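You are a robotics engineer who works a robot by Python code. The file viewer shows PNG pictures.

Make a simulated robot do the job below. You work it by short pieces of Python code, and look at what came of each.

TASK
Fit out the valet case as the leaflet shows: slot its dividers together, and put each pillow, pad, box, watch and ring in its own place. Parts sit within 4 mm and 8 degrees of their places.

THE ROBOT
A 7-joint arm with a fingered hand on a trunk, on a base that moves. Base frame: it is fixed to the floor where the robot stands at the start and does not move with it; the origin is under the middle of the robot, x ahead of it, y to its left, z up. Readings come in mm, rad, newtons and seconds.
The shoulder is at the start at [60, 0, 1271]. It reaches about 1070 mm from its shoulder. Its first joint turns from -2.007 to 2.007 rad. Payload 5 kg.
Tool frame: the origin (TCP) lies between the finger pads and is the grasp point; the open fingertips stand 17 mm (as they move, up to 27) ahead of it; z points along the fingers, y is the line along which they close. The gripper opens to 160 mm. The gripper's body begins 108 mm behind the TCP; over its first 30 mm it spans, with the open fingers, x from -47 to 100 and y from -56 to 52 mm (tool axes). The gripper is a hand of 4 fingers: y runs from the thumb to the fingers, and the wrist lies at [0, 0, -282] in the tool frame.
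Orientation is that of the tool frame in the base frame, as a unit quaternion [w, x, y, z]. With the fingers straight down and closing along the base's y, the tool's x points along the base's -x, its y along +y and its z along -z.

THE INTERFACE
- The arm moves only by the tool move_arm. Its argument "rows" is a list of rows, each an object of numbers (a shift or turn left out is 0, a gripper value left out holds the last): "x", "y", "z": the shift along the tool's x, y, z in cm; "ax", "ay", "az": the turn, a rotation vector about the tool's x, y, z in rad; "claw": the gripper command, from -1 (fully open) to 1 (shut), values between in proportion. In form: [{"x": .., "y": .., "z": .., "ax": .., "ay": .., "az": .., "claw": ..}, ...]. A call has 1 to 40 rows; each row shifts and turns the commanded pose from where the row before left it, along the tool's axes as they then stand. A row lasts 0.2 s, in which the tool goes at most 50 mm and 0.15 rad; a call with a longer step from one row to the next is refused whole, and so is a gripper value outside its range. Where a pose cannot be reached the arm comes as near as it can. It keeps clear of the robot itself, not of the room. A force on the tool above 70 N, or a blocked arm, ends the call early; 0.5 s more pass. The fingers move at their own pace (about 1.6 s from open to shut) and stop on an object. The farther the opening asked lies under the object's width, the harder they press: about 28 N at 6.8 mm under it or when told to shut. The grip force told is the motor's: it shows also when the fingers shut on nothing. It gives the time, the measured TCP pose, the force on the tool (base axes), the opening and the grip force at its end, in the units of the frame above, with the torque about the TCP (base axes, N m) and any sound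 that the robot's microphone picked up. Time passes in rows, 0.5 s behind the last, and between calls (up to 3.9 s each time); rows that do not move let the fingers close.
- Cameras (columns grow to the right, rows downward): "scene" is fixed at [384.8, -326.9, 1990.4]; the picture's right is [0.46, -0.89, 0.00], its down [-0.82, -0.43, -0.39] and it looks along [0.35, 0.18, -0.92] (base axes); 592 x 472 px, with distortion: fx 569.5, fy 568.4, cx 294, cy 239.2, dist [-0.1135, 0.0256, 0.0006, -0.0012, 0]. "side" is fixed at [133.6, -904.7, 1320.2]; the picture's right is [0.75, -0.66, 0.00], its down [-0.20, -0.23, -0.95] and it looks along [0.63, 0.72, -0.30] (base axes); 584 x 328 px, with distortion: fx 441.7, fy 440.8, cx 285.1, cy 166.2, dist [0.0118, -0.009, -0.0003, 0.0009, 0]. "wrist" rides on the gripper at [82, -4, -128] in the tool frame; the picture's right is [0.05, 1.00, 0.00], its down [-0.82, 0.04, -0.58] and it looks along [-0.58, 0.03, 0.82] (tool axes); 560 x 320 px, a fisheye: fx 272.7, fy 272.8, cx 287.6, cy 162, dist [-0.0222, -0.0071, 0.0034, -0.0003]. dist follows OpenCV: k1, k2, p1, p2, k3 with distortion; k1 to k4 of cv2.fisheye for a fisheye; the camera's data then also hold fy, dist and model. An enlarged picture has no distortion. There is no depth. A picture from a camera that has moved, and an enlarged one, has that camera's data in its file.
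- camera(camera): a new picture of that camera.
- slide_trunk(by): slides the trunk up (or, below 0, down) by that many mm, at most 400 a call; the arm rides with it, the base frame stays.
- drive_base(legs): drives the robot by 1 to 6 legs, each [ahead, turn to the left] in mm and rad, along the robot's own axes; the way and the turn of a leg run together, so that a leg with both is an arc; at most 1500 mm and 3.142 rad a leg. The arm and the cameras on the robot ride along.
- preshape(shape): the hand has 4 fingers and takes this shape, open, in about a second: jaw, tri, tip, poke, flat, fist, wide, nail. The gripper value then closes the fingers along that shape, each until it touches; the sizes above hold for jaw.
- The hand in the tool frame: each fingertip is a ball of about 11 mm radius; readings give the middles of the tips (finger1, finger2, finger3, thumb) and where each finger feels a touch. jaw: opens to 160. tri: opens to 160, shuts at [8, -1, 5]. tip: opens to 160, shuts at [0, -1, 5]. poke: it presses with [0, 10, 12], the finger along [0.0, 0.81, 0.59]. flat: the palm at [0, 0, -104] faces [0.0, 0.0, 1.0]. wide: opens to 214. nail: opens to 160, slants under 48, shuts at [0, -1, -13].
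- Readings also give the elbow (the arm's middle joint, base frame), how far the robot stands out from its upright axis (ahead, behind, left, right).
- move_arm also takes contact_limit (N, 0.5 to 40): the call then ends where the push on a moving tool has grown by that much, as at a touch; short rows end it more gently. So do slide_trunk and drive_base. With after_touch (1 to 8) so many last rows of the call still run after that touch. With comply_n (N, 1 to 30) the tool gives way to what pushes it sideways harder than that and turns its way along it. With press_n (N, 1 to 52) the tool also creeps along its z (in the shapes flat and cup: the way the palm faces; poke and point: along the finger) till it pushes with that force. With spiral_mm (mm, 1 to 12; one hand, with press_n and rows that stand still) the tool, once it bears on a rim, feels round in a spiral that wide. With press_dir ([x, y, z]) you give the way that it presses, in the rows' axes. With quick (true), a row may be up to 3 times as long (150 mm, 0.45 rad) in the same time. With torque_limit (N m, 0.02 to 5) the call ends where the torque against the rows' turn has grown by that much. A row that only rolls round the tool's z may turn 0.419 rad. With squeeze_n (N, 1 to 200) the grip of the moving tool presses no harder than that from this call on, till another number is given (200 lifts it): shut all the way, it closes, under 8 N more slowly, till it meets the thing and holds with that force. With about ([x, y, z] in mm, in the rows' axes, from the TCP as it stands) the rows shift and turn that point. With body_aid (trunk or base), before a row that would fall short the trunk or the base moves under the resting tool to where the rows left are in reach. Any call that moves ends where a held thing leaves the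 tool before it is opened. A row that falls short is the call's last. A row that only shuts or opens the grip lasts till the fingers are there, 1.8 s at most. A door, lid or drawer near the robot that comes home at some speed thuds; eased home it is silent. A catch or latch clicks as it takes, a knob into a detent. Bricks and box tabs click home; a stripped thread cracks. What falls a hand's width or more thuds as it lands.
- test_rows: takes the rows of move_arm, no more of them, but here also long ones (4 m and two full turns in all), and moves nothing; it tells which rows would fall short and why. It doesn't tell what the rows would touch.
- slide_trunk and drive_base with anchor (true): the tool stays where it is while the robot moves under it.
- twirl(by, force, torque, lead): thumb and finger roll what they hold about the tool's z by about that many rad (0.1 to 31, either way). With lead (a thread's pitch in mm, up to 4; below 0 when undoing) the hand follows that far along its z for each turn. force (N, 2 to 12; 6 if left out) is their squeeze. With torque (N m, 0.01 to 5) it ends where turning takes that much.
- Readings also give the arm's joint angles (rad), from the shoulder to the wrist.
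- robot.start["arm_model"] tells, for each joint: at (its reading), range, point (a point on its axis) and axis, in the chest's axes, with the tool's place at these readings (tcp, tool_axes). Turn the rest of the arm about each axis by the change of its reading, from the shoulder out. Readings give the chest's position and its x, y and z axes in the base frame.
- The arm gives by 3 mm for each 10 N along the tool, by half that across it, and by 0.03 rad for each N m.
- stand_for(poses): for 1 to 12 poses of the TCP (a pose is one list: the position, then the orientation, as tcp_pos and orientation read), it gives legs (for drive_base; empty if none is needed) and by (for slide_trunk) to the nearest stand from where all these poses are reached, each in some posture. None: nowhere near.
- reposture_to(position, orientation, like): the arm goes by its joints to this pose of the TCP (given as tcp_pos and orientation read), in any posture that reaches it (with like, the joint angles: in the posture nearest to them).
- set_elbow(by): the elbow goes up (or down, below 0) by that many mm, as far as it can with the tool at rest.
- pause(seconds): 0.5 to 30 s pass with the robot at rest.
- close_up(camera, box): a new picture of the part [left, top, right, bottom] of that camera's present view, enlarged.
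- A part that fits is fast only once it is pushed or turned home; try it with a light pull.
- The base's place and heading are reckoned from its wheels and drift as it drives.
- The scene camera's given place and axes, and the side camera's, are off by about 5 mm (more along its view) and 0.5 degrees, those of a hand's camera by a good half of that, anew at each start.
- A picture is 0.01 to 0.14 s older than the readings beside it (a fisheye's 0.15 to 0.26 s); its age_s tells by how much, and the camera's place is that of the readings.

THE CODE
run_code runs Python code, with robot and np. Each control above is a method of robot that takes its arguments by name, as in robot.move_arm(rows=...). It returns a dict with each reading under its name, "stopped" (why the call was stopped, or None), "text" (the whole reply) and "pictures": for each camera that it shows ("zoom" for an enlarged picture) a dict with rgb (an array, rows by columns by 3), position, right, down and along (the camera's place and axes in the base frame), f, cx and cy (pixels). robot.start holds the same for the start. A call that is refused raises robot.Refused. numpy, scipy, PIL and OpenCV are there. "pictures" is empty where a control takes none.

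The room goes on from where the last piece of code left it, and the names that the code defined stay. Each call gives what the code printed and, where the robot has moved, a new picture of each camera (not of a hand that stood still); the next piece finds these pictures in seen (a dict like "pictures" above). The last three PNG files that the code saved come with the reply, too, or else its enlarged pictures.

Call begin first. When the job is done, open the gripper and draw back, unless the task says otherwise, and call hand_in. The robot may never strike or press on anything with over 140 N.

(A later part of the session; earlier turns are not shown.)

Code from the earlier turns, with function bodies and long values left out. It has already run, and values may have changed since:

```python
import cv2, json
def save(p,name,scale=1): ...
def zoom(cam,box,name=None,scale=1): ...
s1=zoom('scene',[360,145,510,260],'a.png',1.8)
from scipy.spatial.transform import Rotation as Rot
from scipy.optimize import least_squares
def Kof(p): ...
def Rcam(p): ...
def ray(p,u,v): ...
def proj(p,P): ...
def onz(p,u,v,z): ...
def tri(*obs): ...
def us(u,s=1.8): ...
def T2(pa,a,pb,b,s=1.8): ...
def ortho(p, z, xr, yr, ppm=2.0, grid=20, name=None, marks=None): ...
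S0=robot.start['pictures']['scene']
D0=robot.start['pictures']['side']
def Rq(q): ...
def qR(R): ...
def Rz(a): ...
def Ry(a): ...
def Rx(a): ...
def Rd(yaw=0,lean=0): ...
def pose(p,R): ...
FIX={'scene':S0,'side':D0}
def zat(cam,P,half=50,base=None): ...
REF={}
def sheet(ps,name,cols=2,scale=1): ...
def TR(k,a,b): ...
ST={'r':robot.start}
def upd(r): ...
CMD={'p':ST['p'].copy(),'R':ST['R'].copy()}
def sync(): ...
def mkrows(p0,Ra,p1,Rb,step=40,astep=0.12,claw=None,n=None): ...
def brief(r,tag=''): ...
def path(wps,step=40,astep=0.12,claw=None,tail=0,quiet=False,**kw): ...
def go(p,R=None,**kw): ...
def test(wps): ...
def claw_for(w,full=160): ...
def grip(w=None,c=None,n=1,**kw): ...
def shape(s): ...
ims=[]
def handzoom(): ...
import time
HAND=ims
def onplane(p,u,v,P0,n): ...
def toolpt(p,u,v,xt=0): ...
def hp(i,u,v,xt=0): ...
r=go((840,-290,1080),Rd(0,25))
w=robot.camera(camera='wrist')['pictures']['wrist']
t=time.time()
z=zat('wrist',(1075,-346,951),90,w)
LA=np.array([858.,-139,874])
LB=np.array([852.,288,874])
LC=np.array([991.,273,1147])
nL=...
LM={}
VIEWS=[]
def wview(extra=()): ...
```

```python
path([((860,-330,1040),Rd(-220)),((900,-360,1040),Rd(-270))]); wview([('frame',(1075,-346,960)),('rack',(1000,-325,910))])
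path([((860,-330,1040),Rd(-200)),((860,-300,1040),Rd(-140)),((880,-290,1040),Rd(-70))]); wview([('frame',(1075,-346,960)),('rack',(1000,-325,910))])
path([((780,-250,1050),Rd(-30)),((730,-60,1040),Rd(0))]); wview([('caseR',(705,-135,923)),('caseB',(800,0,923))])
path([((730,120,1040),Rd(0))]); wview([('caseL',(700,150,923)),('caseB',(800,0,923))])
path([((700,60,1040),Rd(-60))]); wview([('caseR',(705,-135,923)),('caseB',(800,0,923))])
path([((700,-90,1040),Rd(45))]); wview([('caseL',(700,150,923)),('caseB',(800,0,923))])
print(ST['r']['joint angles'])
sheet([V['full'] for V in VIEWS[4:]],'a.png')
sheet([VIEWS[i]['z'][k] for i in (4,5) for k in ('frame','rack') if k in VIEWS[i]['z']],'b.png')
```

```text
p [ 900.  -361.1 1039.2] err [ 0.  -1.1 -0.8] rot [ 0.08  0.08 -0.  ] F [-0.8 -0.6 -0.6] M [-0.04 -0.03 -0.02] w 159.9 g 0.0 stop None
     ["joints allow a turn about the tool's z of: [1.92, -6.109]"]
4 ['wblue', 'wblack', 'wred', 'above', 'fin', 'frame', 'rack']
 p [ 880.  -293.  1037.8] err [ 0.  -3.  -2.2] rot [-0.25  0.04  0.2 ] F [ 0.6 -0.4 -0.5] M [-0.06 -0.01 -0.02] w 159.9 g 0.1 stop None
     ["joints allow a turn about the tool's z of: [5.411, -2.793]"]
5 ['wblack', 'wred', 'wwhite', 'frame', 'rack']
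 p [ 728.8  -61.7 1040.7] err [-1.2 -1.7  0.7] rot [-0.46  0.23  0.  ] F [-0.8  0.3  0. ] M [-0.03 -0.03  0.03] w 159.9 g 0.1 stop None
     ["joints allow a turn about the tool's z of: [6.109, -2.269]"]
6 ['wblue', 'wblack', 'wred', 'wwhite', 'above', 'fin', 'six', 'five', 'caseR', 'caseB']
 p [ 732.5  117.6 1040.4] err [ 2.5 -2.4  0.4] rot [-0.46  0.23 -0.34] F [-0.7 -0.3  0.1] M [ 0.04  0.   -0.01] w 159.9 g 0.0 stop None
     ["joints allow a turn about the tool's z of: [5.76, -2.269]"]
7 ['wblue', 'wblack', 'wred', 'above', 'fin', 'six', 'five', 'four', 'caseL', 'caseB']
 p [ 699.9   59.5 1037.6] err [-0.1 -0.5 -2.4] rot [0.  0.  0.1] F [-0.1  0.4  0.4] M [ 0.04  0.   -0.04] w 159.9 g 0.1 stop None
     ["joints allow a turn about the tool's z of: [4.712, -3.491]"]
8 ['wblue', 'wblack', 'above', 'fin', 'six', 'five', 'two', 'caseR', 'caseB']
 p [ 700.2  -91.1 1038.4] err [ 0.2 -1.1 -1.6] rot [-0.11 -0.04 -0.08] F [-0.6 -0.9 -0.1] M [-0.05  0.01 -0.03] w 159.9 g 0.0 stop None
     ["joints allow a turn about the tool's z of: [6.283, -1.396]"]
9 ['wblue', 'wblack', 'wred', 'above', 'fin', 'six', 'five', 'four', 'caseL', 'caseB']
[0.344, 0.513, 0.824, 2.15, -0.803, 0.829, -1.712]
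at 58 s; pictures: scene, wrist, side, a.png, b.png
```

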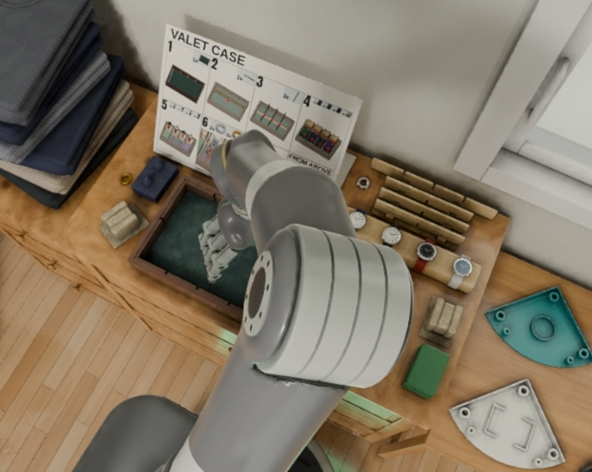

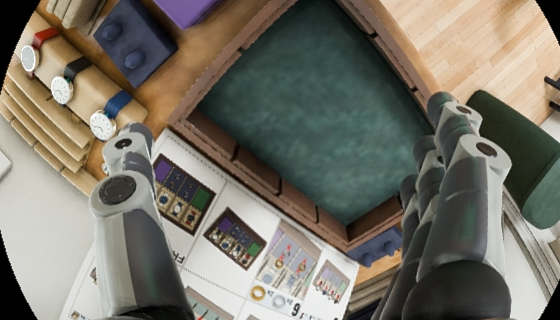

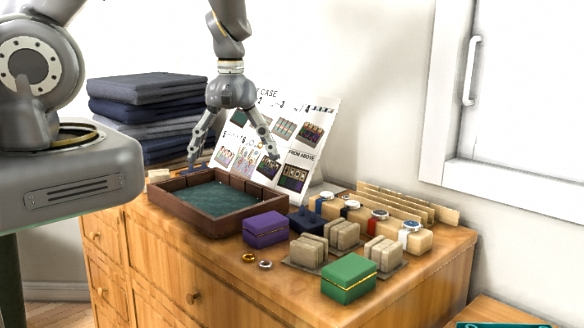

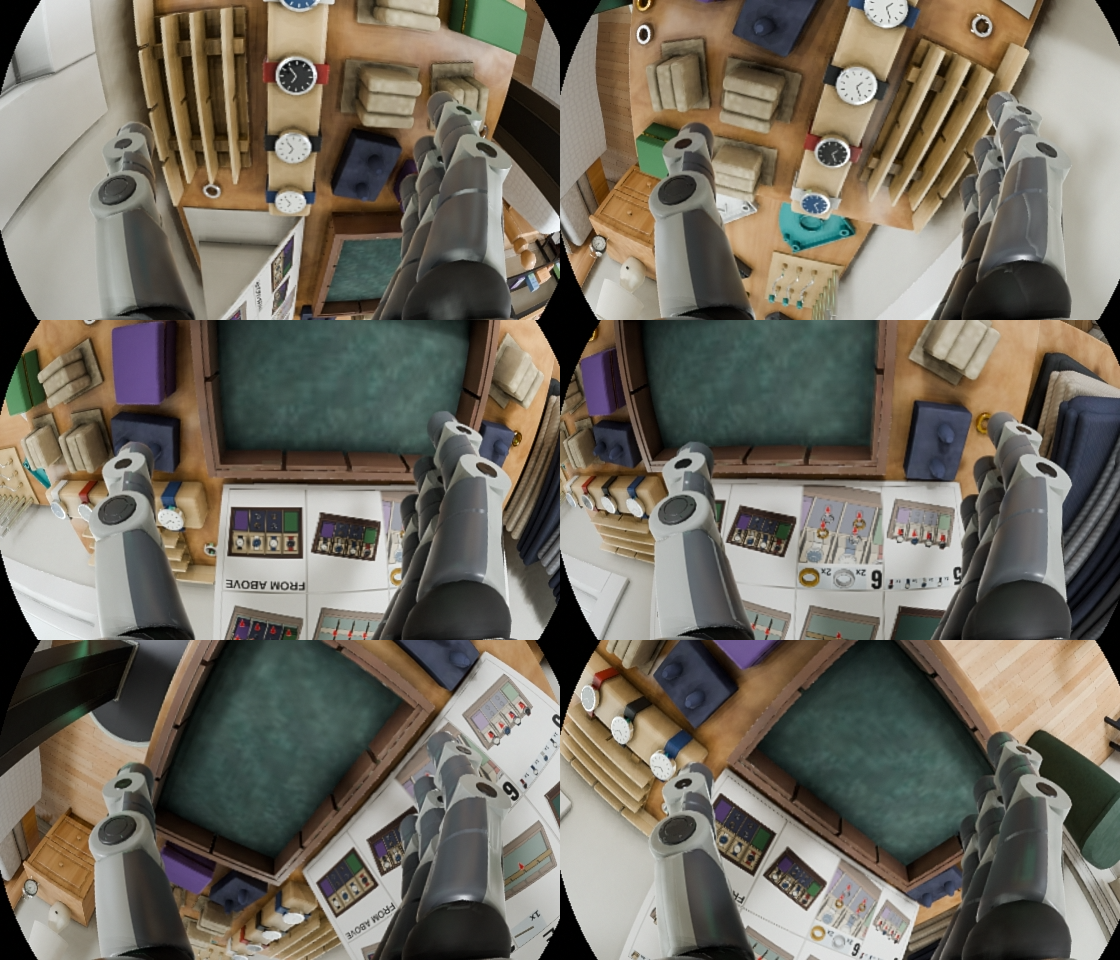

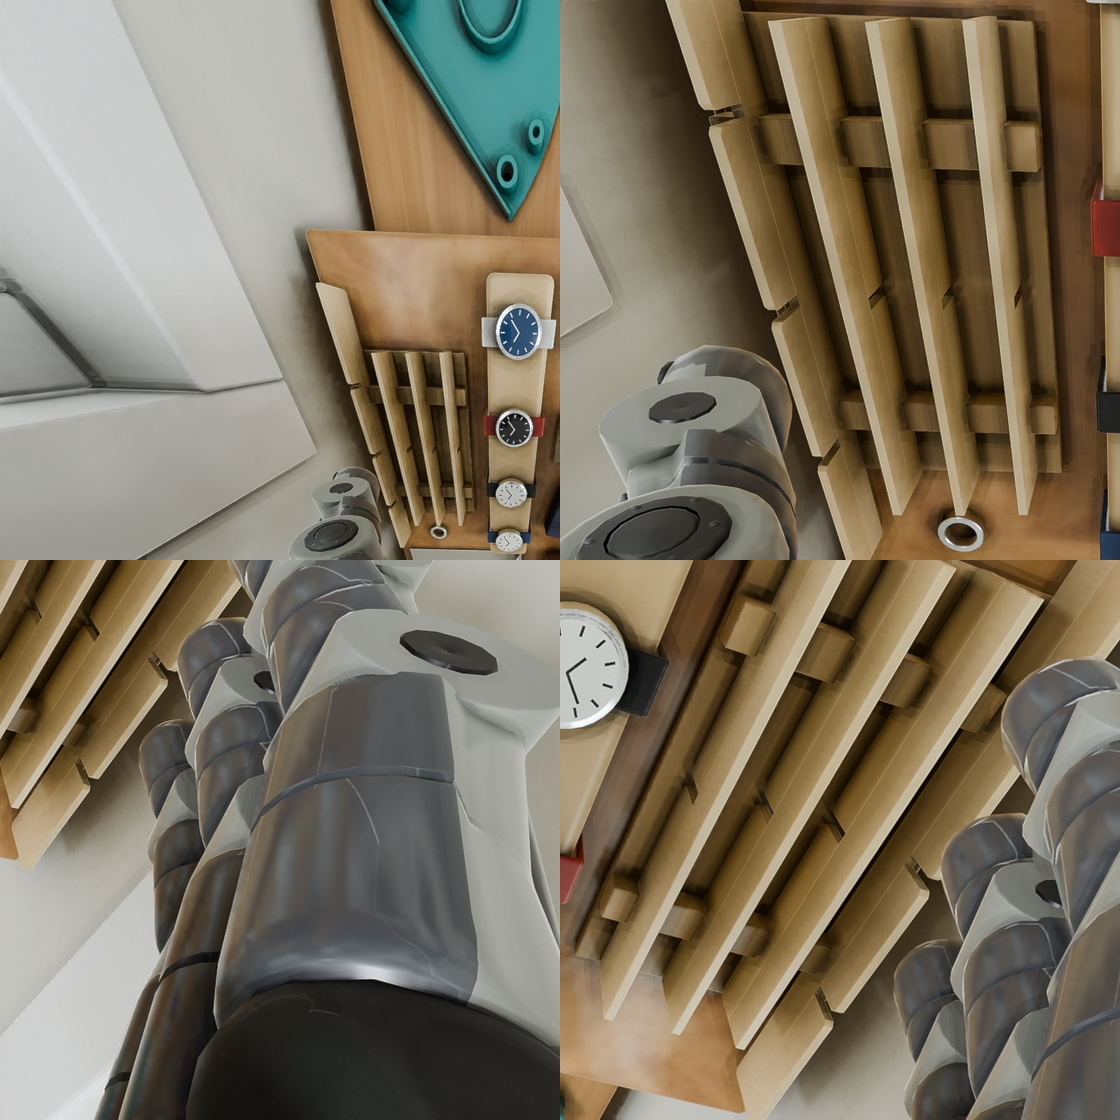

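```python
def basis(n):
    a=np.array([0,-1.,0]); a=a-n*(a@n); a/=np.linalg.norm(a); b=np.cross(a,n); return a,b
def patch(p,P,n,r,ppm=4,color=False):
    a,b=basis(n); N=int(2*r*ppm); s=(np.arange(N)+0.5)/ppm-N/ppm/2
    U,V=np.meshgrid(s,s); Q=P+U.reshape(-1,1)*a+V.reshape(-1,1)*b
    uv=proj(p,Q).astype(np.float32); H,W=p['rgb'].shape[:2]
    ok=((uv[:,0]>=0)&(uv[:,0]<W-1)&(uv[:,1]>=0)&(uv[:,1]<H-1)).reshape(N,N)
    img=cv2.remap(np.asarray(p['rgb']).astype(np.uint8),uv[:,0].reshape(N,N),uv[:,1].reshape(N,N),cv2.INTER_CUBIC,borderMode=cv2.BORDER_REPLICATE)
    if color: return img
    g=cv2.cvtColor(img,cv2.COLOR_RGB2GRAY).astype(np.float32)
    g=cv2.GaussianBlur(g,(0,0),1.2)-cv2.GaussianBlur(g,(0,0),10)
    return g,ok
def match(ref,p,P,n,r,srch=14,ppm=4):
    g,ok=patch(p,P,n,r+srch,ppm)
    m=cv2.matchTemplate(g,ref,cv2.TM_CCOEFF_NORMED); j,i=np.unravel_index(m.argmax(),m.shape); s=m[j,i]
    if not(0<i<m.shape[1]-1 and 0<j<m.shape[0]-1): return None,0
    di=0.5*(m[j,i-1]-m[j,i+1])/(m[j,i-1]-2*s+m[j,i+1]); dj=0.5*(m[j-1,i]-m[j+1,i])/(m[j-1,i]-2*s+m[j+1,i])
    if ok[j:j+ref.shape[0],i:i+ref.shape[1]].mean()<0.85: return None,0
    a,b=basis(n); c=(m.shape[0]-1)/2
    return P+a*(i+di-c)/ppm+b*(j+dj-c)/ppm,float(s)
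def bestref(cam,P):
    best=None
    for k,d in REF.items():
        p=d[cam]; u,v=proj(p,P)[0]; H,W=p['rgb'].shape[:2]; m=min(u,W-u,v,H-v)
        if best is None or m>best[0]: best=(m,p)
    return best[1] if best[0]>70 else FIX[cam]
refsrc={'above':VIEWS[6]['z']['above'],'fin':VIEWS[7]['z']['fin'],'six':VIEWS[7]['z']['six'],'five':VIEWS[7]['z']['five']}
for k in ('wblue','wblack','wred','wwhite'): refsrc[k]=REF[k]['scene']
OBS=[]
for k,src in refsrc.items():
    L=LM[k]; L['ref']=patch(src,L['P'],L['n'],L['r'])[0]
    c=[(i,V['z'][k]) for i,V in enumerate(VIEWS) if k in V['z']]+[(cam,bestref(cam,L['P'])) for cam in ('scene','side')]
    for i,p in c:
        Q,s=match(L['ref'],p,L['P'],L['n'],L['r'])
        if Q is not None and s>0.55:
            OBS.append((k,i,p,proj(p,Q)[0])); print(k,i,round(s,2),Q-L['P'])
```

```text
above 6 0.99 [0.01 0.   0.01]
above 8 0.76 [ 0.77 -3.32  1.42]
above 9 0.8 [ 1.2  -4.94  2.22]
above scene 0.59 [-0.24 -2.51 -0.54]
above side 0.57 [-0.73  1.78 -1.39]
fin 0 0.78 [ 0.93 -5.08  1.68]
fin 6 0.79 [-1.49  4.89 -2.8 ]
fin 7 0.97 [-0.  0. -0.]
fin 8 0.61 [-0.34 -0.01 -0.67]
fin 9 0.72 [-0.13  0.28 -0.24]
six 7 0.98 [0.   0.02 0.  ]
six 9 0.58 [-0.27  3.55 -0.44]
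six scene 0.6 [-0.07  3.96 -0.03]
five 7 0.98 [-0.  0. -0.]
five 8 0.95 [-0.67  0.95 -1.3 ]
five 9 0.58 [-0.91  9.58 -1.53]
five scene 0.59 [-0.63  6.19 -1.07]
wblue 0 0.86 [ 7.38 -0.88  0.  ]
wblue 1 0.82 [ 1.28 -1.24  0.  ]
wblue 4 0.78 [ 4.87 -0.41  0.  ]
wblue 6 0.8 [5.41 2.73 0.  ]
wblue 7 0.55 [ 6.48 -2.26  0.  ]
wblue 9 0.79 [ 8.49 -1.45  0.  ]
wblue scene 0.95 [ 0. -0.  0.]
wblue side 0.7 [-0.28  2.15  0.  ]
wblack 0 0.87 [ 8.09 -1.04  0.  ]
wblack 1 0.83 [ 2.93 -1.58  0.  ]
wblack 2 0.85 [ 5.38 -1.44  0.  ]
wblack 3 0.64 [ 5.74 -1.76  0.  ]
wblack 4 0.78 [ 5.52 -0.82  0.  ]
wblack 9 0.73 [10.34 -1.37  0.  ]
wblack scene 0.95 [-0.  0.  0.]
wblack side 0.78 [0.22 1.38 0.  ]
wred 0 0.85 [ 8.5  -1.33  0.  ]
wred 1 0.85 [ 4.28 -2.11  0.  ]
wred 2 0.88 [ 5.99 -1.58  0.  ]
wred 3 0.76 [ 3.02 -2.21  0.  ]
wred 4 0.88 [ 5.96 -1.26  0.  ]
wred 5 0.61 [11.19 -1.54  0.  ]
wred 6 0.64 [9.5  2.05 0.  ]
wred 7 0.77 [ 8.41 -1.49  0.  ]
wred 9 0.73 [11.89 -1.26  0.  ]
wred scene 0.96 [-0.  0.  0.]
wred side 0.86 [0.84 0.86 0.  ]
wwhite 0 0.82 [ 9.1  -1.89  0.  ]
wwhite 1 0.83 [ 6.19 -2.99  0.  ]
wwhite 2 0.8 [ 6.9  -1.97  0.  ]
wwhite 3 0.72 [ 0.66 -2.99  0.  ]
wwhite 6 0.77 [11.72  1.43  0.  ]
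wwhite scene 0.96 [ 0.01 -0.    0.  ]
wwhite side 0.77 [1.17 0.17 0.  ]
at 58 s; pictures: none, as the robot has not moved
```

```python
def moved(p,dp,drv):
    q=dict(p); Rr=Rot.from_rotvec(drv).as_matrix()
    q['position']=np.array(p['position'])+dp
    for k in ('right','down','along'): q[k]=Rr@np.array(p[k])
    return q
# nominal mount from the readings
MT=np.mean([V['R'].T@(V['full']['position']-V['p']) for V in VIEWS],0)
MR=Rot.from_matrix([V['R'].T@Rcam(V['full']).T for V in VIEWS]).mean().as_matrix()
print(MT,np.std([V['R'].T@(V['full']['position']-V['p']) for V in VIEWS],0))
keys=list(refsrc); nv=len(VIEWS)
def unpack(x):
    return x[:6],x[6:12],x[12:18],x[18:18+3*len(keys)].reshape(-1,3),x[18+3*len(keys):].reshape(-1,6)
def camfix(p,i,x):
    m,sc,sd,P,vv=unpack(x)
    if i=='scene': return moved(p,sc[:3],sc[3:]/1000)
    if i=='side': return moved(p,sd[:3],sd[3:]/1000)
    Rt=Rcam(p).T@MR.T
    return moved(p,Rt@m[:3]+vv[i,:3],(Rt@m[3:]+vv[i,3:])/1000)
def res(x,show=False):
    m,sc,sd,P,vv=unpack(x); out=[]
    for k,i,p,uv in OBS:
        o,d=ray(camfix(p,i,x),*uv); e=P[keys.index(k)]-o; e=e-d*(e@d); out.append(e/0.25)
        if show and np.linalg.norm(e)>0.5: print(k,i,e)
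    return np.concatenate(out+[m[:3]/3,m[3:]/5,sc[:3]/10,sc[3:]/10,sd[:3]/10,sd[3:]/10,(vv[:,:3]/0.5).ravel(),(vv[:,3:]/2.0).ravel()])
x0=np.concatenate([np.zeros(18),np.array([LM[k]['P'] for k in keys]).ravel(),np.zeros(6*nv)])
sol=least_squares(res,x0,loss='soft_l1',f_scale=2,max_nfev=30)
res(sol.x,True)
m,sc_,sd_,PL,vv=unpack(sol.x)
print('mount',m,'\nscene',sc_,'\nside',sd_); print(vv)
for k,P in zip(keys,PL): print(k,P,P-LM[k]['P'])
cov=np.linalg.inv(sol.jac.T@sol.jac); print(np.sqrt(np.diag(cov))[:42])
```

```text
[  81.71   -3.7  -127.99] [0.7  0.67 1.09]
wblack 3 [-0.53 -0.02  0.05]
wred 9 [-0.22 -0.47  0.21]
mount [-0.98 -0.15 -4.34 -0.09  1.22  4.31] 
scene [ 4.94 -0.21 -2.67 -5.9  -3.45  9.38] 
side [10.56  7.99  1.8  -6.1  -4.52 -2.24]
[[ -0.32  -0.65   0.28  -2.68   0.21   5.16]
 [  1.61   0.35  -0.62   2.95  -2.35  -2.78]
 [  0.16   0.16   0.33  -0.75  -0.78   0.4 ]
 [  0.67   0.3   -0.15   1.61  -2.38  34.31]
 [ -0.42  -0.04  -0.22  -1.08   1.49   3.6 ]
 [ -2.24  -0.23  -0.03  -0.79   7.02  -2.94]
 [  1.07  -2.13  -0.1   -0.24  -2.81 -10.88]
 [ -0.73   0.55   0.54  -2.42   0.45   0.13]
 [  0.61   0.01  -0.09   0.17  -1.72   0.34]
 [ -0.86   0.49   0.06   0.17   2.62  -7.52]]
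above [890.73 -90.23 939.24] [ 2.54 -6.09  4.34]
fin [890.96  17.55 944.12] [ 1.1  -1.73  3.08]
six [906.78 124.54 981.97] [-0.08 -1.04  4.54]
five [877.33 219.88 937.62] [-3.69 -2.73  8.35]
wblue [ 886.18 -213.22  932.99] [ 4.28 -2.42  5.99]
wblack [ 889.02 -291.4   932.97] [ 5.22 -1.9   5.97]
wred [ 891.59 -369.18  933.34] [ 5.59 -1.48  6.34]
wwhite [ 894.16 -447.    934.  ] [ 5.96 -1.    7.  ]
[0.59 0.49 1.84 1.64 2.01 1.92 6.45 4.34 4.18 3.51 6.11 2.14 7.53 3.4  6.71 3.3  7.96 5.28 0.59 0.49 2.04 0.68 0.55 2.06 0.97 0.67 2.12 1.2  0.86 2.31 0.41
 0.39 1.95 0.41 0.35 1.95 0.47 0.39 1.96 0.61 0.56 1.99]
at 58 s; pictures: none, as the robot has not moved
```

```python
def rest(t=1.0,tag='rest'):
    r=upd(robot.pause(seconds=t)); brief(r,tag); return r
OLDV=VIEWS; VIEWS=[]
for k in ('four','two','title'): LM.pop(k)
def mv(wps,**kw):
    r=path(wps,quiet=True,**kw); 
    if not r['stopped']: r=rest(1.0,'at')
    return r
rest(); wview([('caseL',(700,150,923)),('caseB',(800,0,923))])
mv([((700,-60,1040),Rd(0))]); wview([('caseR',(705,-135,923)),('caseB',(800,0,923))])
mv([((720,130,1040),Rd(0))]); wview([('caseL',(700,150,923)),('caseB',(800,0,923))])
mv([((720,120,1040),Rd(-60))]); wview([('caseR',(705,-135,923)),('caseB',(800,0,923))])
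mv([((780,-250,1050),Rd(-30)),((840,-290,1040),Rd(0,20))]); wview()
mv([((870,-300,1000),Rd(0))]); wview([('rack',(1000,-325,910))])
mv([((880,-330,1030),Rd(-90))]); wview([('rack',(1000,-325,910))])
mv([((880,-330,1040),Rd(-180))]); wview()
mv([((900,-360,1040),Rd(-270))]); wview([('rack',(1000,-325,910))])
mv([((860,-250,1040),Rd(-290))]); wview()
print(ST['r']['joint angles'])
```

```text
rest p [ 700.3  -90.9 1038.6] err [ 0.3 -0.9 -1.4] rot [-0.21 -0.09 -0.23] F [ 0.5 -0.3  0.6] M [-0.04  0.02  0.  ] w 159.9 g 0.0 stop None
     ['mean force: [-0.18, -0.06, 0.23]']
0 ['wblue', 'wblack', 'wred', 'above', 'fin', 'six', 'five', 'caseL', 'caseB']
at p [ 700.1  -61.4 1038.4] err [ 0.1 -1.4 -1.6] rot [-0.34  0.11 -0.23] F [-0.5  0.6  0.3] M [0.   0.   0.01] w 159.9 g 0.0 stop None
     ['mean force: [-0.28, 0.16, -0.14]']
1 ['wblue', 'wblack', 'wred', 'wwhite', 'above', 'fin', 'six', 'five', 'caseR', 'caseB']
at p [ 720.9  127.2 1036.5] err [ 0.9 -2.8 -3.5] rot [-0.23  0.11 -0.23] F [-0.3  0.1  0.1] M [ 0.02  0.   -0.01] w 159.9 g 0.1 stop None
     ['mean force: [0.37, -0.09, -0.3]']
2 ['wblue', 'wblack', 'above', 'fin', 'six', 'five', 'caseL', 'caseB']
at p [ 721.1  118.9 1037.9] err [ 1.1 -1.1 -2.1] rot [-0.31 -0.08 -0.1 ] F [0.  0.3 0.1] M [ 0.04  0.   -0.01] w 159.9 g 0.0 stop None
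     ['mean force: [-0.04, 0.09, 0.05]']
3 ['wblue', 'wblack', 'above', 'fin', 'six', 'five', 'caseR', 'caseB']
at p [ 840.1 -291.6 1038.2] err [ 0.1 -1.6 -1.8] rot [-0.21  0.3  -0.15] F [ 0.2 -0.2  0.5] M [ 0.   -0.01  0.01] w 159.9 g 0.1 stop None
     ['mean force: [-0.41, 0.09, -0.12]']
4 ['wblue', 'wblack', 'wred', 'wwhite', 'above', 'fin']
at p [ 869.3 -299.7  997.4] err [-0.7  0.3 -2.6] rot [0.11 0.   0.  ] F [0.6 0.5 0.6] M [-0.03 -0.03 -0.01] w 159.9 g 0.1 stop None
     ['mean force: [-0.01, -0.11, -0.21]']
5 ['wblue', 'wblack', 'wred', 'wwhite', 'above', 'rack']
at p [ 878.8 -331.4 1028.2] err [-1.2 -1.4 -1.8] rot [ 0.16  0.16 -0.16] F [0.  0.2 0.8] M [ 0.01 -0.02  0.  ] w 159.9 g 0.0 stop None
     ['mean force: [0.29, 0.06, -0.07]']
6 ['wblack', 'wred', 'wwhite', 'rack']
at p [ 878.9 -332.3 1037.7] err [-1.1 -2.3 -2.3] rot [ 0.11  0.23 -0.  ] F [-0.3 -0.5  0.5] M [-0.01  0.02  0.  ] w 159.9 g 0.0 stop None
     ['mean force: [-0.09, 0.05, 0.2]']
7 ['wblue', 'wblack', 'wred', 'wwhite', 'above']
at p [ 899.1 -361.7 1036.8] err [-0.9 -1.7 -3.2] rot [-0.    0.16 -0.16] F [-0.7  0.4  0.5] M [ 0.   -0.03 -0.04] w 159.9 g 0.1 stop None
     ['mean force: [-0.22, -0.07, 0.15]']
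8 ['wblue', 'wblack', 'wred', 'above', 'fin', 'rack']
at p [ 861.8 -251.7 1038.2] err [ 1.8 -1.7 -1.8] rot [-0.16  0.03 -0.11] F [ 0.2 -0.4  0.4] M [ 0.   -0.02 -0.04] w 159.9 g 0.1 stop None
     ['mean force: [-0.19, 0.1, 0.02]']
9 ['wblue', 'wblack', 'above', 'fin']
[-0.469, 0.726, -0.639, 1.7, 0.248, 1.045, 2.812]
at 89 s; pictures: scene, wrist, side, 289_zoom.png, 290_zoom.png, 291_zoom.png
```

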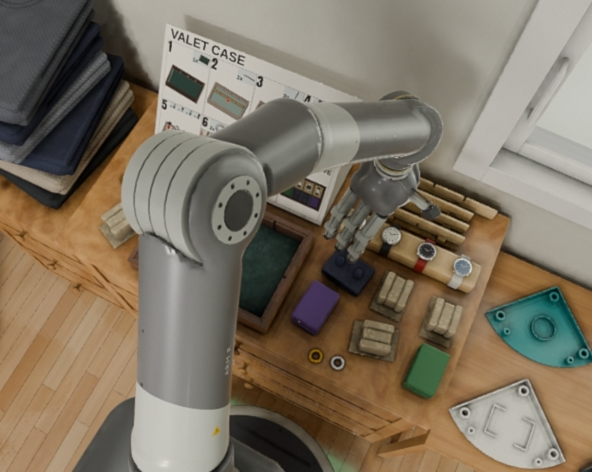

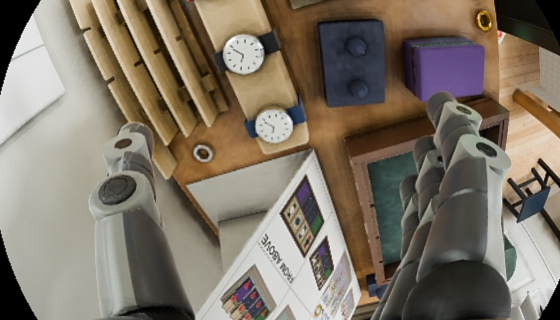

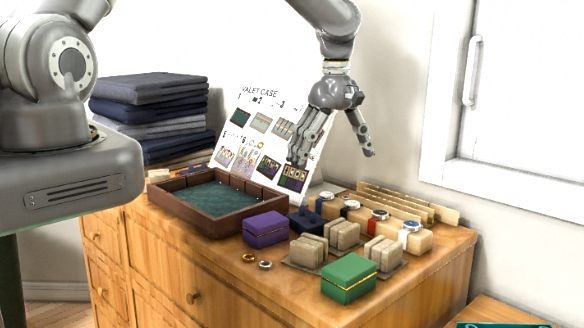

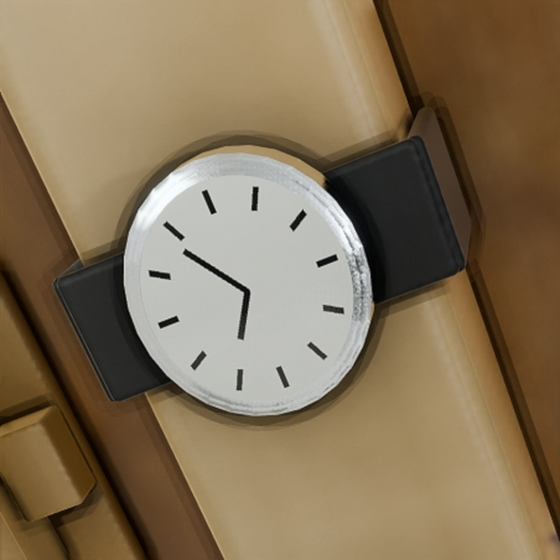

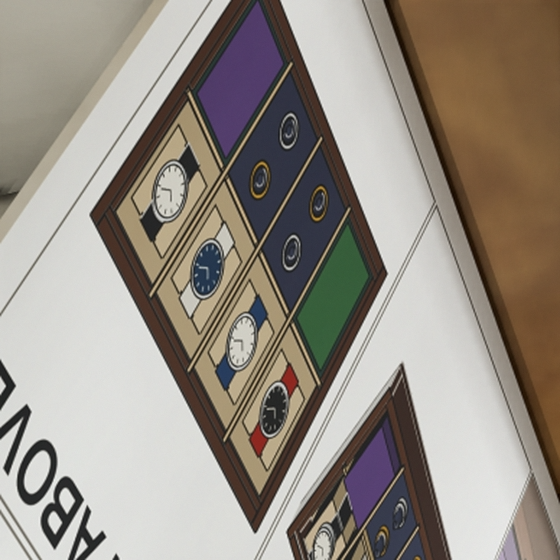

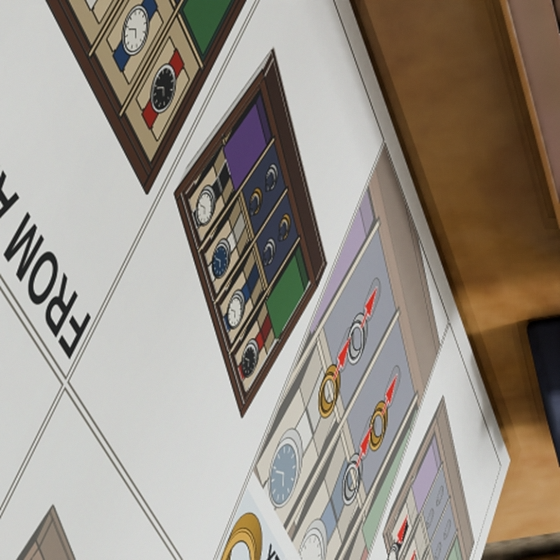

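```python
for V in VIEWS:
    c=V['full']; pt=c['position']-(Rcam(c).T@MR.T)@MT
    print(pt-V['cp'],V['p']-V['cp'],np.degrees(Rot.from_matrix(Rcam(c).T@MR.T@V['cR'].T).as_rotvec()),np.degrees(Rot.from_matrix(V['R']@V['cR'].T).as_rotvec()))
def collect():
    global OBS
    OBS=[]
    for k,src in refsrc.items():
        L=LM[k]; L['ref']=patch(src,L['P'],L['n'],L['r'])[0]
        c=[(i,V['z'][k]) for i,V in enumerate(VIEWS) if k in V['z']]+[(cam,bestref(cam,L['P'])) for cam in ('scene','side')]
        for i,p in c:
            Q,s=match(L['ref'],p,L['P'],L['n'],L['r'])
            if Q is not None and s>0.5: OBS.append((k,i,p,proj(p,Q)[0]))
    print([(k,i) for k,i,_,_ in OBS])
refsrc.update({'above':VIEWS[1]['z']['above'],'fin':VIEWS[1]['z']['fin'],'six':VIEWS[2]['z']['six'],'five':VIEWS[2]['z']['five']})
collect(); nv=len(VIEWS)
x0=np.concatenate([np.zeros(18),np.array([LM[k]['P'] for k in keys]).ravel(),np.zeros(6*nv)])
sol=least_squares(res,x0,loss='soft_l1',f_scale=2,max_nfev=30)
res(sol.x,True)
m,sc_,sd_,PL,vv=unpack(sol.x)
print('mount',m,'\nscene',sc_,'\nside',sd_); print(vv)
for k,P in zip(keys,PL): print(k,P,P-LM[k]['P'])
cov=np.linalg.inv(sol.jac.T@sol.jac); print(np.sqrt(np.diag(cov))[:42])
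```

```text
[ 0.82 -1.29 -1.33] [ 0.3 -0.9 -1.4] [-0.17 -0.14 -0.22] [-0.21 -0.09 -0.23]
[-0.02 -1.86 -2.13] [ 0.1 -1.4 -1.6] [-0.26  0.02 -0.2 ] [-0.34  0.11 -0.23]
[ 0.5  -4.08 -3.35] [ 0.9 -2.8 -3.5] [-0.24  0.1  -0.24] [-0.23  0.11 -0.23]
[-0.82 -2.29 -1.5 ] [ 1.1 -1.1 -2.1] [-0.15 -0.03 -0.19] [-0.31 -0.08 -0.1 ]
[-0.79 -3.4  -0.06] [ 0.1 -1.6 -1.8] [-0.15  0.34 -0.12] [-0.21  0.3  -0.15]
[-0.94 -1.77 -1.96] [-0.7  0.3 -2.6] [ 0.09 -0.02 -0.05] [0.11 0.   0.  ]
[-1.65 -2.68 -2.12] [-1.2 -1.4 -1.8] [ 0.16 -0.   -0.32] [ 0.16  0.16 -0.16]
[-1.8  -0.5  -1.96] [-1.1 -2.3 -2.3] [ 0.1   0.17 -0.04] [ 0.11  0.23 -0.  ]
[ 0.98 -2.16 -2.75] [-0.9 -1.7 -3.2] [-0.04  0.08 -0.18] [-0.    0.16 -0.16]
[ 1.91 -4.35 -2.41] [ 1.8 -1.7 -1.8] [-0.21  0.06 -0.28] [-0.16  0.03 -0.11]
[('above', 0), ('above', 1), ('above', 3), ('above', 'scene'), ('above', 'side'), ('fin', 0), ('fin', 1), ('fin', 2), ('fin', 3), ('fin', 4), ('fin', 9), ('fin', 'scene'), ('fin', 'side'), ('six', 0), ('six', 2), ('six', 'scene'), ('five', 0), ('five', 2), ('five', 3), ('five', 'scene'), ('wblue', 0), ('wblue', 1), ('wblue', 4), ('wblue', 5), ('wblue', 7), ('wblue', 8), ('wblue', 9), ('wblue', 'scene'), ('wblue', 'side'), ('wblack', 0), ('wblack', 3), ('wblack', 4), ('wblack', 5), ('wblack', 6), ('wblack', 7), ('wblack', 8), ('wblack', 9), ('wblack', 'scene'), ('wblack', 'side'), ('wred', 0), ('wred', 4), ('wred', 5), ('wred', 6), ('wred', 7), ('wred', 8), ('wred', 'scene'), ('wred', 'side'), ('wwhite', 1), ('wwhite', 4), ('wwhite', 6), ('wwhite', 7), ('wwhite', 'scene'), ('wwhite', 'side')]
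mount [-1.29  2.41  2.    1.9   1.45  5.35] 
scene [ 3.59  5.62 -7.65 -9.87 -3.67  7.03] 
side [ 4.31  7.85  0.92 -6.97 -0.93 -6.22]
[[-0.09 -0.11 -0.14 -0.45  0.97 -0.06]
 [-0.36 -0.1   0.29 -1.16  0.06 -1.52]
 [-0.07  0.11  0.42 -0.11 -1.26  0.37]
 [ 0.17 -0.08 -0.12  0.24 -0.24  0.54]
 [ 0.25 -0.21 -0.22 -0.12 -0.23 -0.08]
 [ 0.21 -0.15  0.05 -0.63 -0.73 -0.07]
 [-0.31  0.03 -0.07  0.41  1.14 -0.46]
 [ 0.49 -0.07 -0.17 -0.54 -2.1  -1.07]
 [-0.41 -0.17  0.01 -0.44  1.57  0.04]
 [ 0.1   1.01  0.01  1.51 -0.41  1.48]]
above [889.57 -84.39 932.17] [ 1.39 -0.25 -2.73]
fin [890.62  18.98 939.  ] [ 0.76 -0.29 -2.03]
six [907.54 126.53 976.36] [ 0.68  0.95 -1.07]
five [878.8  221.92 931.14] [-2.22 -0.7   1.88]
wblue [ 885.65 -212.64  926.49] [ 3.75 -1.84 -0.51]
wblack [ 888.48 -290.98  926.59] [ 4.68 -1.48 -0.41]
wred [ 891.35 -368.83  926.65] [ 5.35 -1.13 -0.35]
wwhite [ 894.53 -446.9   926.69] [ 6.33 -0.9  -0.31]
[0.47 0.46 1.88 1.51 1.6  1.61 6.4  4.   4.07 3.2  6.07 1.89 6.46 2.32 6.35 2.38 7.63 4.04 0.41 0.4  1.97 0.5  0.47 2.   0.74 0.57 2.04 0.89 0.63 2.13 0.32
 0.34 1.95 0.33 0.31 1.97 0.39 0.36 1.98 0.5  0.51 2.  ]
at 89 s; pictures: none, as the robot has not moved
```

```python
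CAL=dict(m=m.copy(),sc=sc_.copy(),sd=sd_.copy())
MT=np.mean([V['R'].T@(V['full']['position']-V['p']) for V in VIEWS+OLDV],0); print(MT)
def Wc(p):
    Rt=Rcam(p).T@MR.T; mm=CAL['m']; return moved(p,Rt@mm[:3],Rt@mm[3:]/1000)
def Sc(p): return moved(p,CAL['sc'][:3],CAL['sc'][3:]/1000)
def Dc(p): return moved(p,CAL['sd'][:3],CAL['sd'][3:]/1000)
def toolpose(p):   # from an uncorrected wrist picture
    Rt=Rcam(p).T@MR.T; return np.array(p['position'])-Rt@MT,Rt
for k,P in zip(keys,PL):
    L=LM[k]; L['P']=P.copy()
    i=[o for o in OBS if o[0]==k and o[2] is refsrc[k]][0]
    L['ref']=patch(camfix(refsrc[k],i[1],sol.x),P,L['n'],L['r'])[0]
def wfull():
    w=robot.camera(camera='wrist')['pictures']['wrist']; ST['w']=w; ST['tp'],ST['tR']=toolpose(w); return Wc(w)
def wz(P,h=50,w=None):
    w=w or Wc(ST['w']); u,v=proj(w,P)[0]
    u=min(max(u,h),560-h); v=min(max(v,h),320-h)
    return Wc(robot.close_up(camera='wrist',box=[float(u-h),float(v-h),float(u+h),float(v+h)])['pictures']['zoom'])
def sz(P,h=48): return Sc(zat('scene',P,h,Sc(S0)))
def dz(P,h=48): return Dc(zat('side',P,h,Dc(D0)))
mv([((860,-300,1040),Rd(-230)),((860,-300,1040),Rd(-160)),((900,-290,1030),Rd(-90))],claw=claw_for(6))
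mv([((965,-270,1000),Rd(-90))])
print(ST['r']['fingertips'])
w=wfull(); A=wz((1080,-346,990),60); B=wz(ST['p']+ST['R']@np.array([0,0,-20]),130)
sheet([A,B],'a.png')
```

```text
[  81.78   -4.37 -128.14]
at p [ 898.8 -292.5 1028.3] err [-1.2 -2.5 -1.7] rot [-0.16 -0.   -0.32] F [-0.7 -0.5 -0.6] M [-0.03 -0.03  0.01] w 6.2 g 0.1 stop None
     ['mean force: [0.08, 0.24, 0.09]']
at p [ 966.4 -270.3  996.3] err [ 1.4 -0.3 -3.7] rot [-0.16 -0.   -0.32] F [0.4 0.3 0.8] M [0.02 0.03 0.03] w 6.2 g 0.1 stop None
     ['mean force: [0.0, 0.08, -0.54]']
[[30.0, 14.2, 5.6], [-0.7, 14.3, 7.3], [-30.3, 12.5, 6.9], [-0.8, -14.3, 3.9]]
at 99 s; pictures: scene, wrist, side, a.png
```

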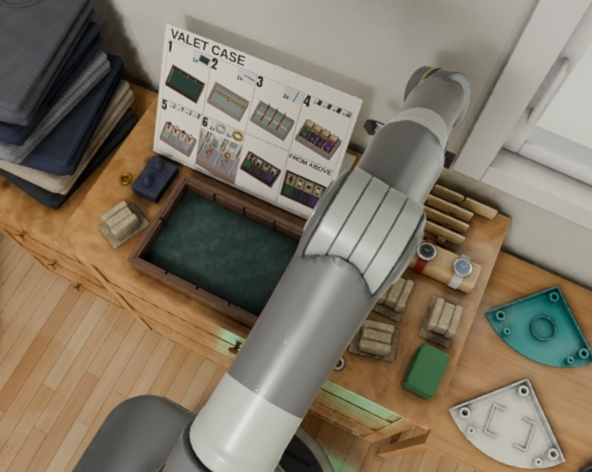

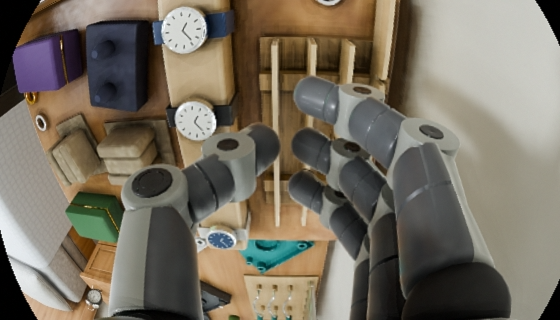

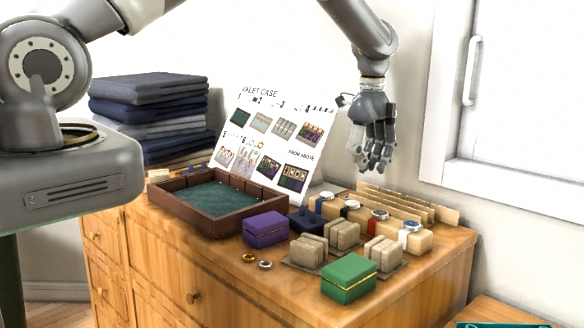

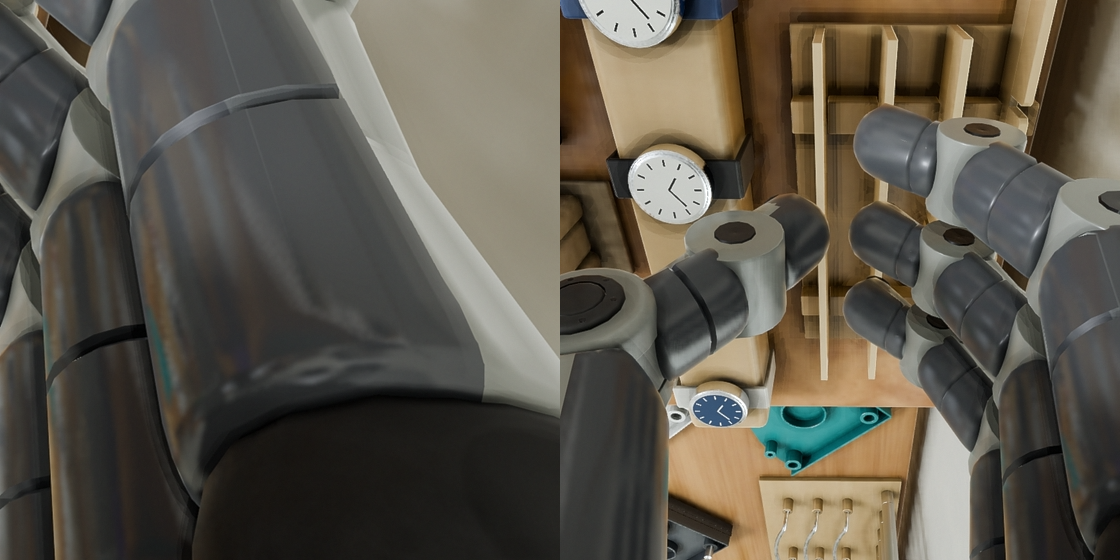

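```python
mv([((950,-270,1020),Rd(-40))])
w=wfull(); A=wz((1080,-346,965),40)
save(A,'a.png',1.8)
```

```text
at p [ 948.7 -271.5 1018.5] err [-1.3 -1.5 -1.5] rot [-0.11  0.04 -0.39] F [0.4 1.1 0.3] M [-0.03  0.03 -0.03] w 6.2 g 0.1 stop None
     ['mean force: [0.1, -0.22, -0.33]']
at 102 s; pictures: scene, wrist, side, a.png
```

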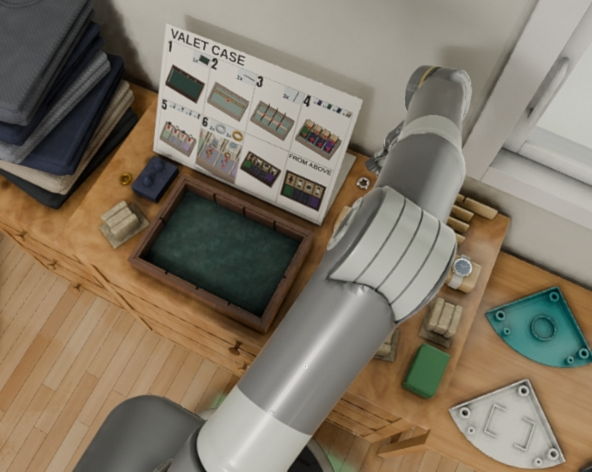

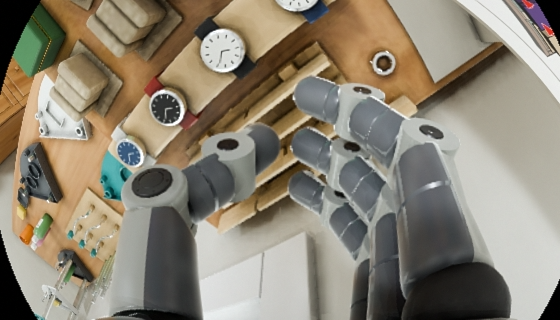

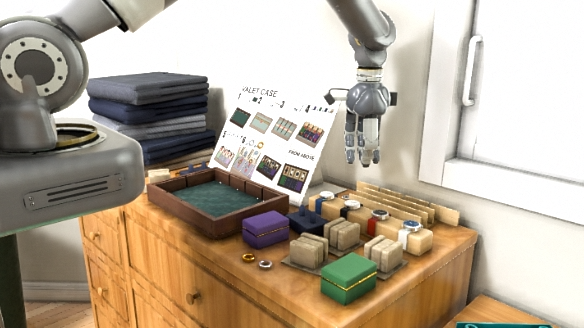

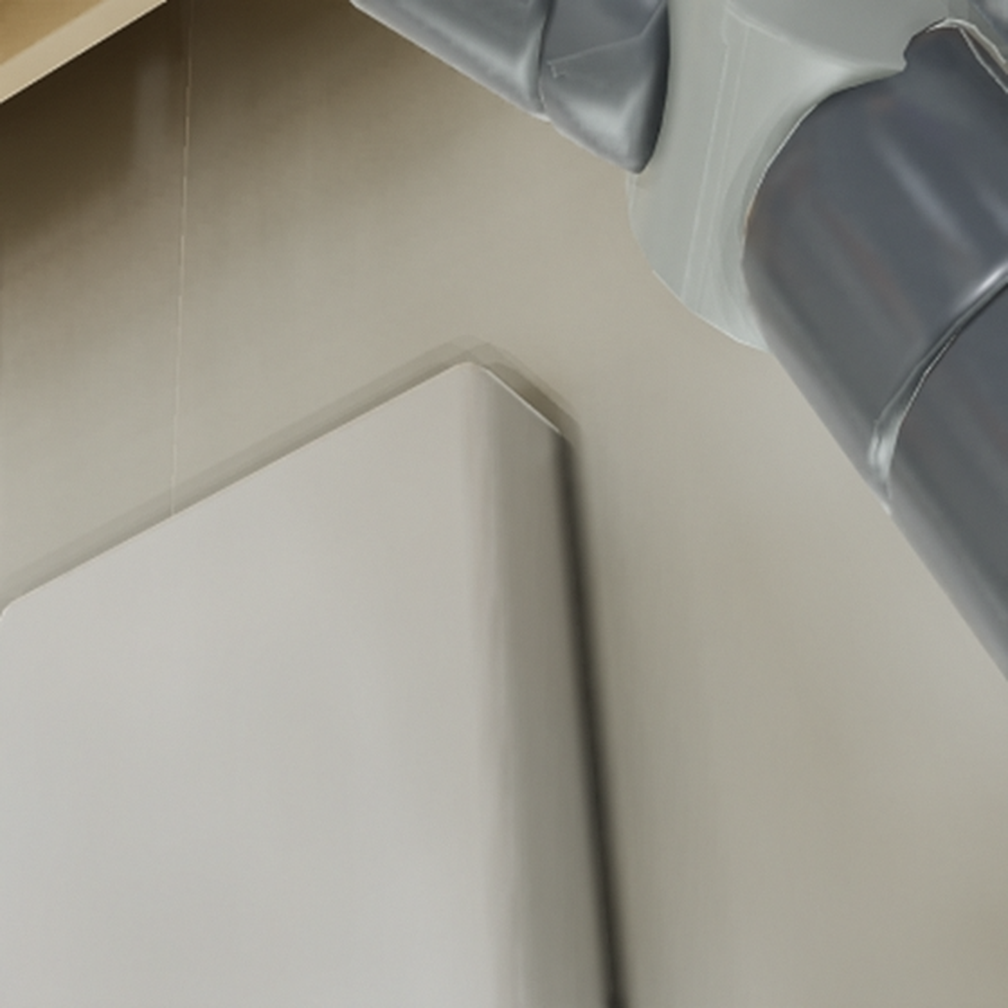

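```python
def U(u,v,s=1.8): return us(u,s),us(v,s)
Pf,e=tri((A,*U(475,358)),(Sc(s1),*U(652,195)));print('frame corner',Pf,e)
Pj,e=tri((A,*U(2,608)),(Sc(s1),*U(846,274)));print('frame joint',Pj,e)
print('frame back',onz(A,*U(567,438),Pf[2]))
yj=Pj[1]
print('seam',onplane(A,*U(174,505),(0,yj,0),np.array([0,1.,0])),onplane(A,*U(189,20),(0,yj,0),np.array([0,1.,0])))
ortho(Sc(s1),915,(930,1090),(-490,-160),3.3,20,'a.png');
ortho(Wc(VIEWS[5]['z']['rack']),915,(930,1090),(-490,-160),3.3,20,'b.png');
ortho(Wc(VIEWS[8]['z']['rack']),915,(930,1090),(-490,-160),3.3,20,'c.png');
```

```text
frame corner [1075.87 -344.29  955.63] [0.2, 0.2]
frame joint [1079.43 -405.61  953.9 ] [0.2, 0.2]
frame back [1090.81 -343.98  955.63]
seam [1106.08 -405.61  925.22] [1105.45 -405.61  847.2 ]
at 102 s; pictures: a.png, b.png, c.png
```

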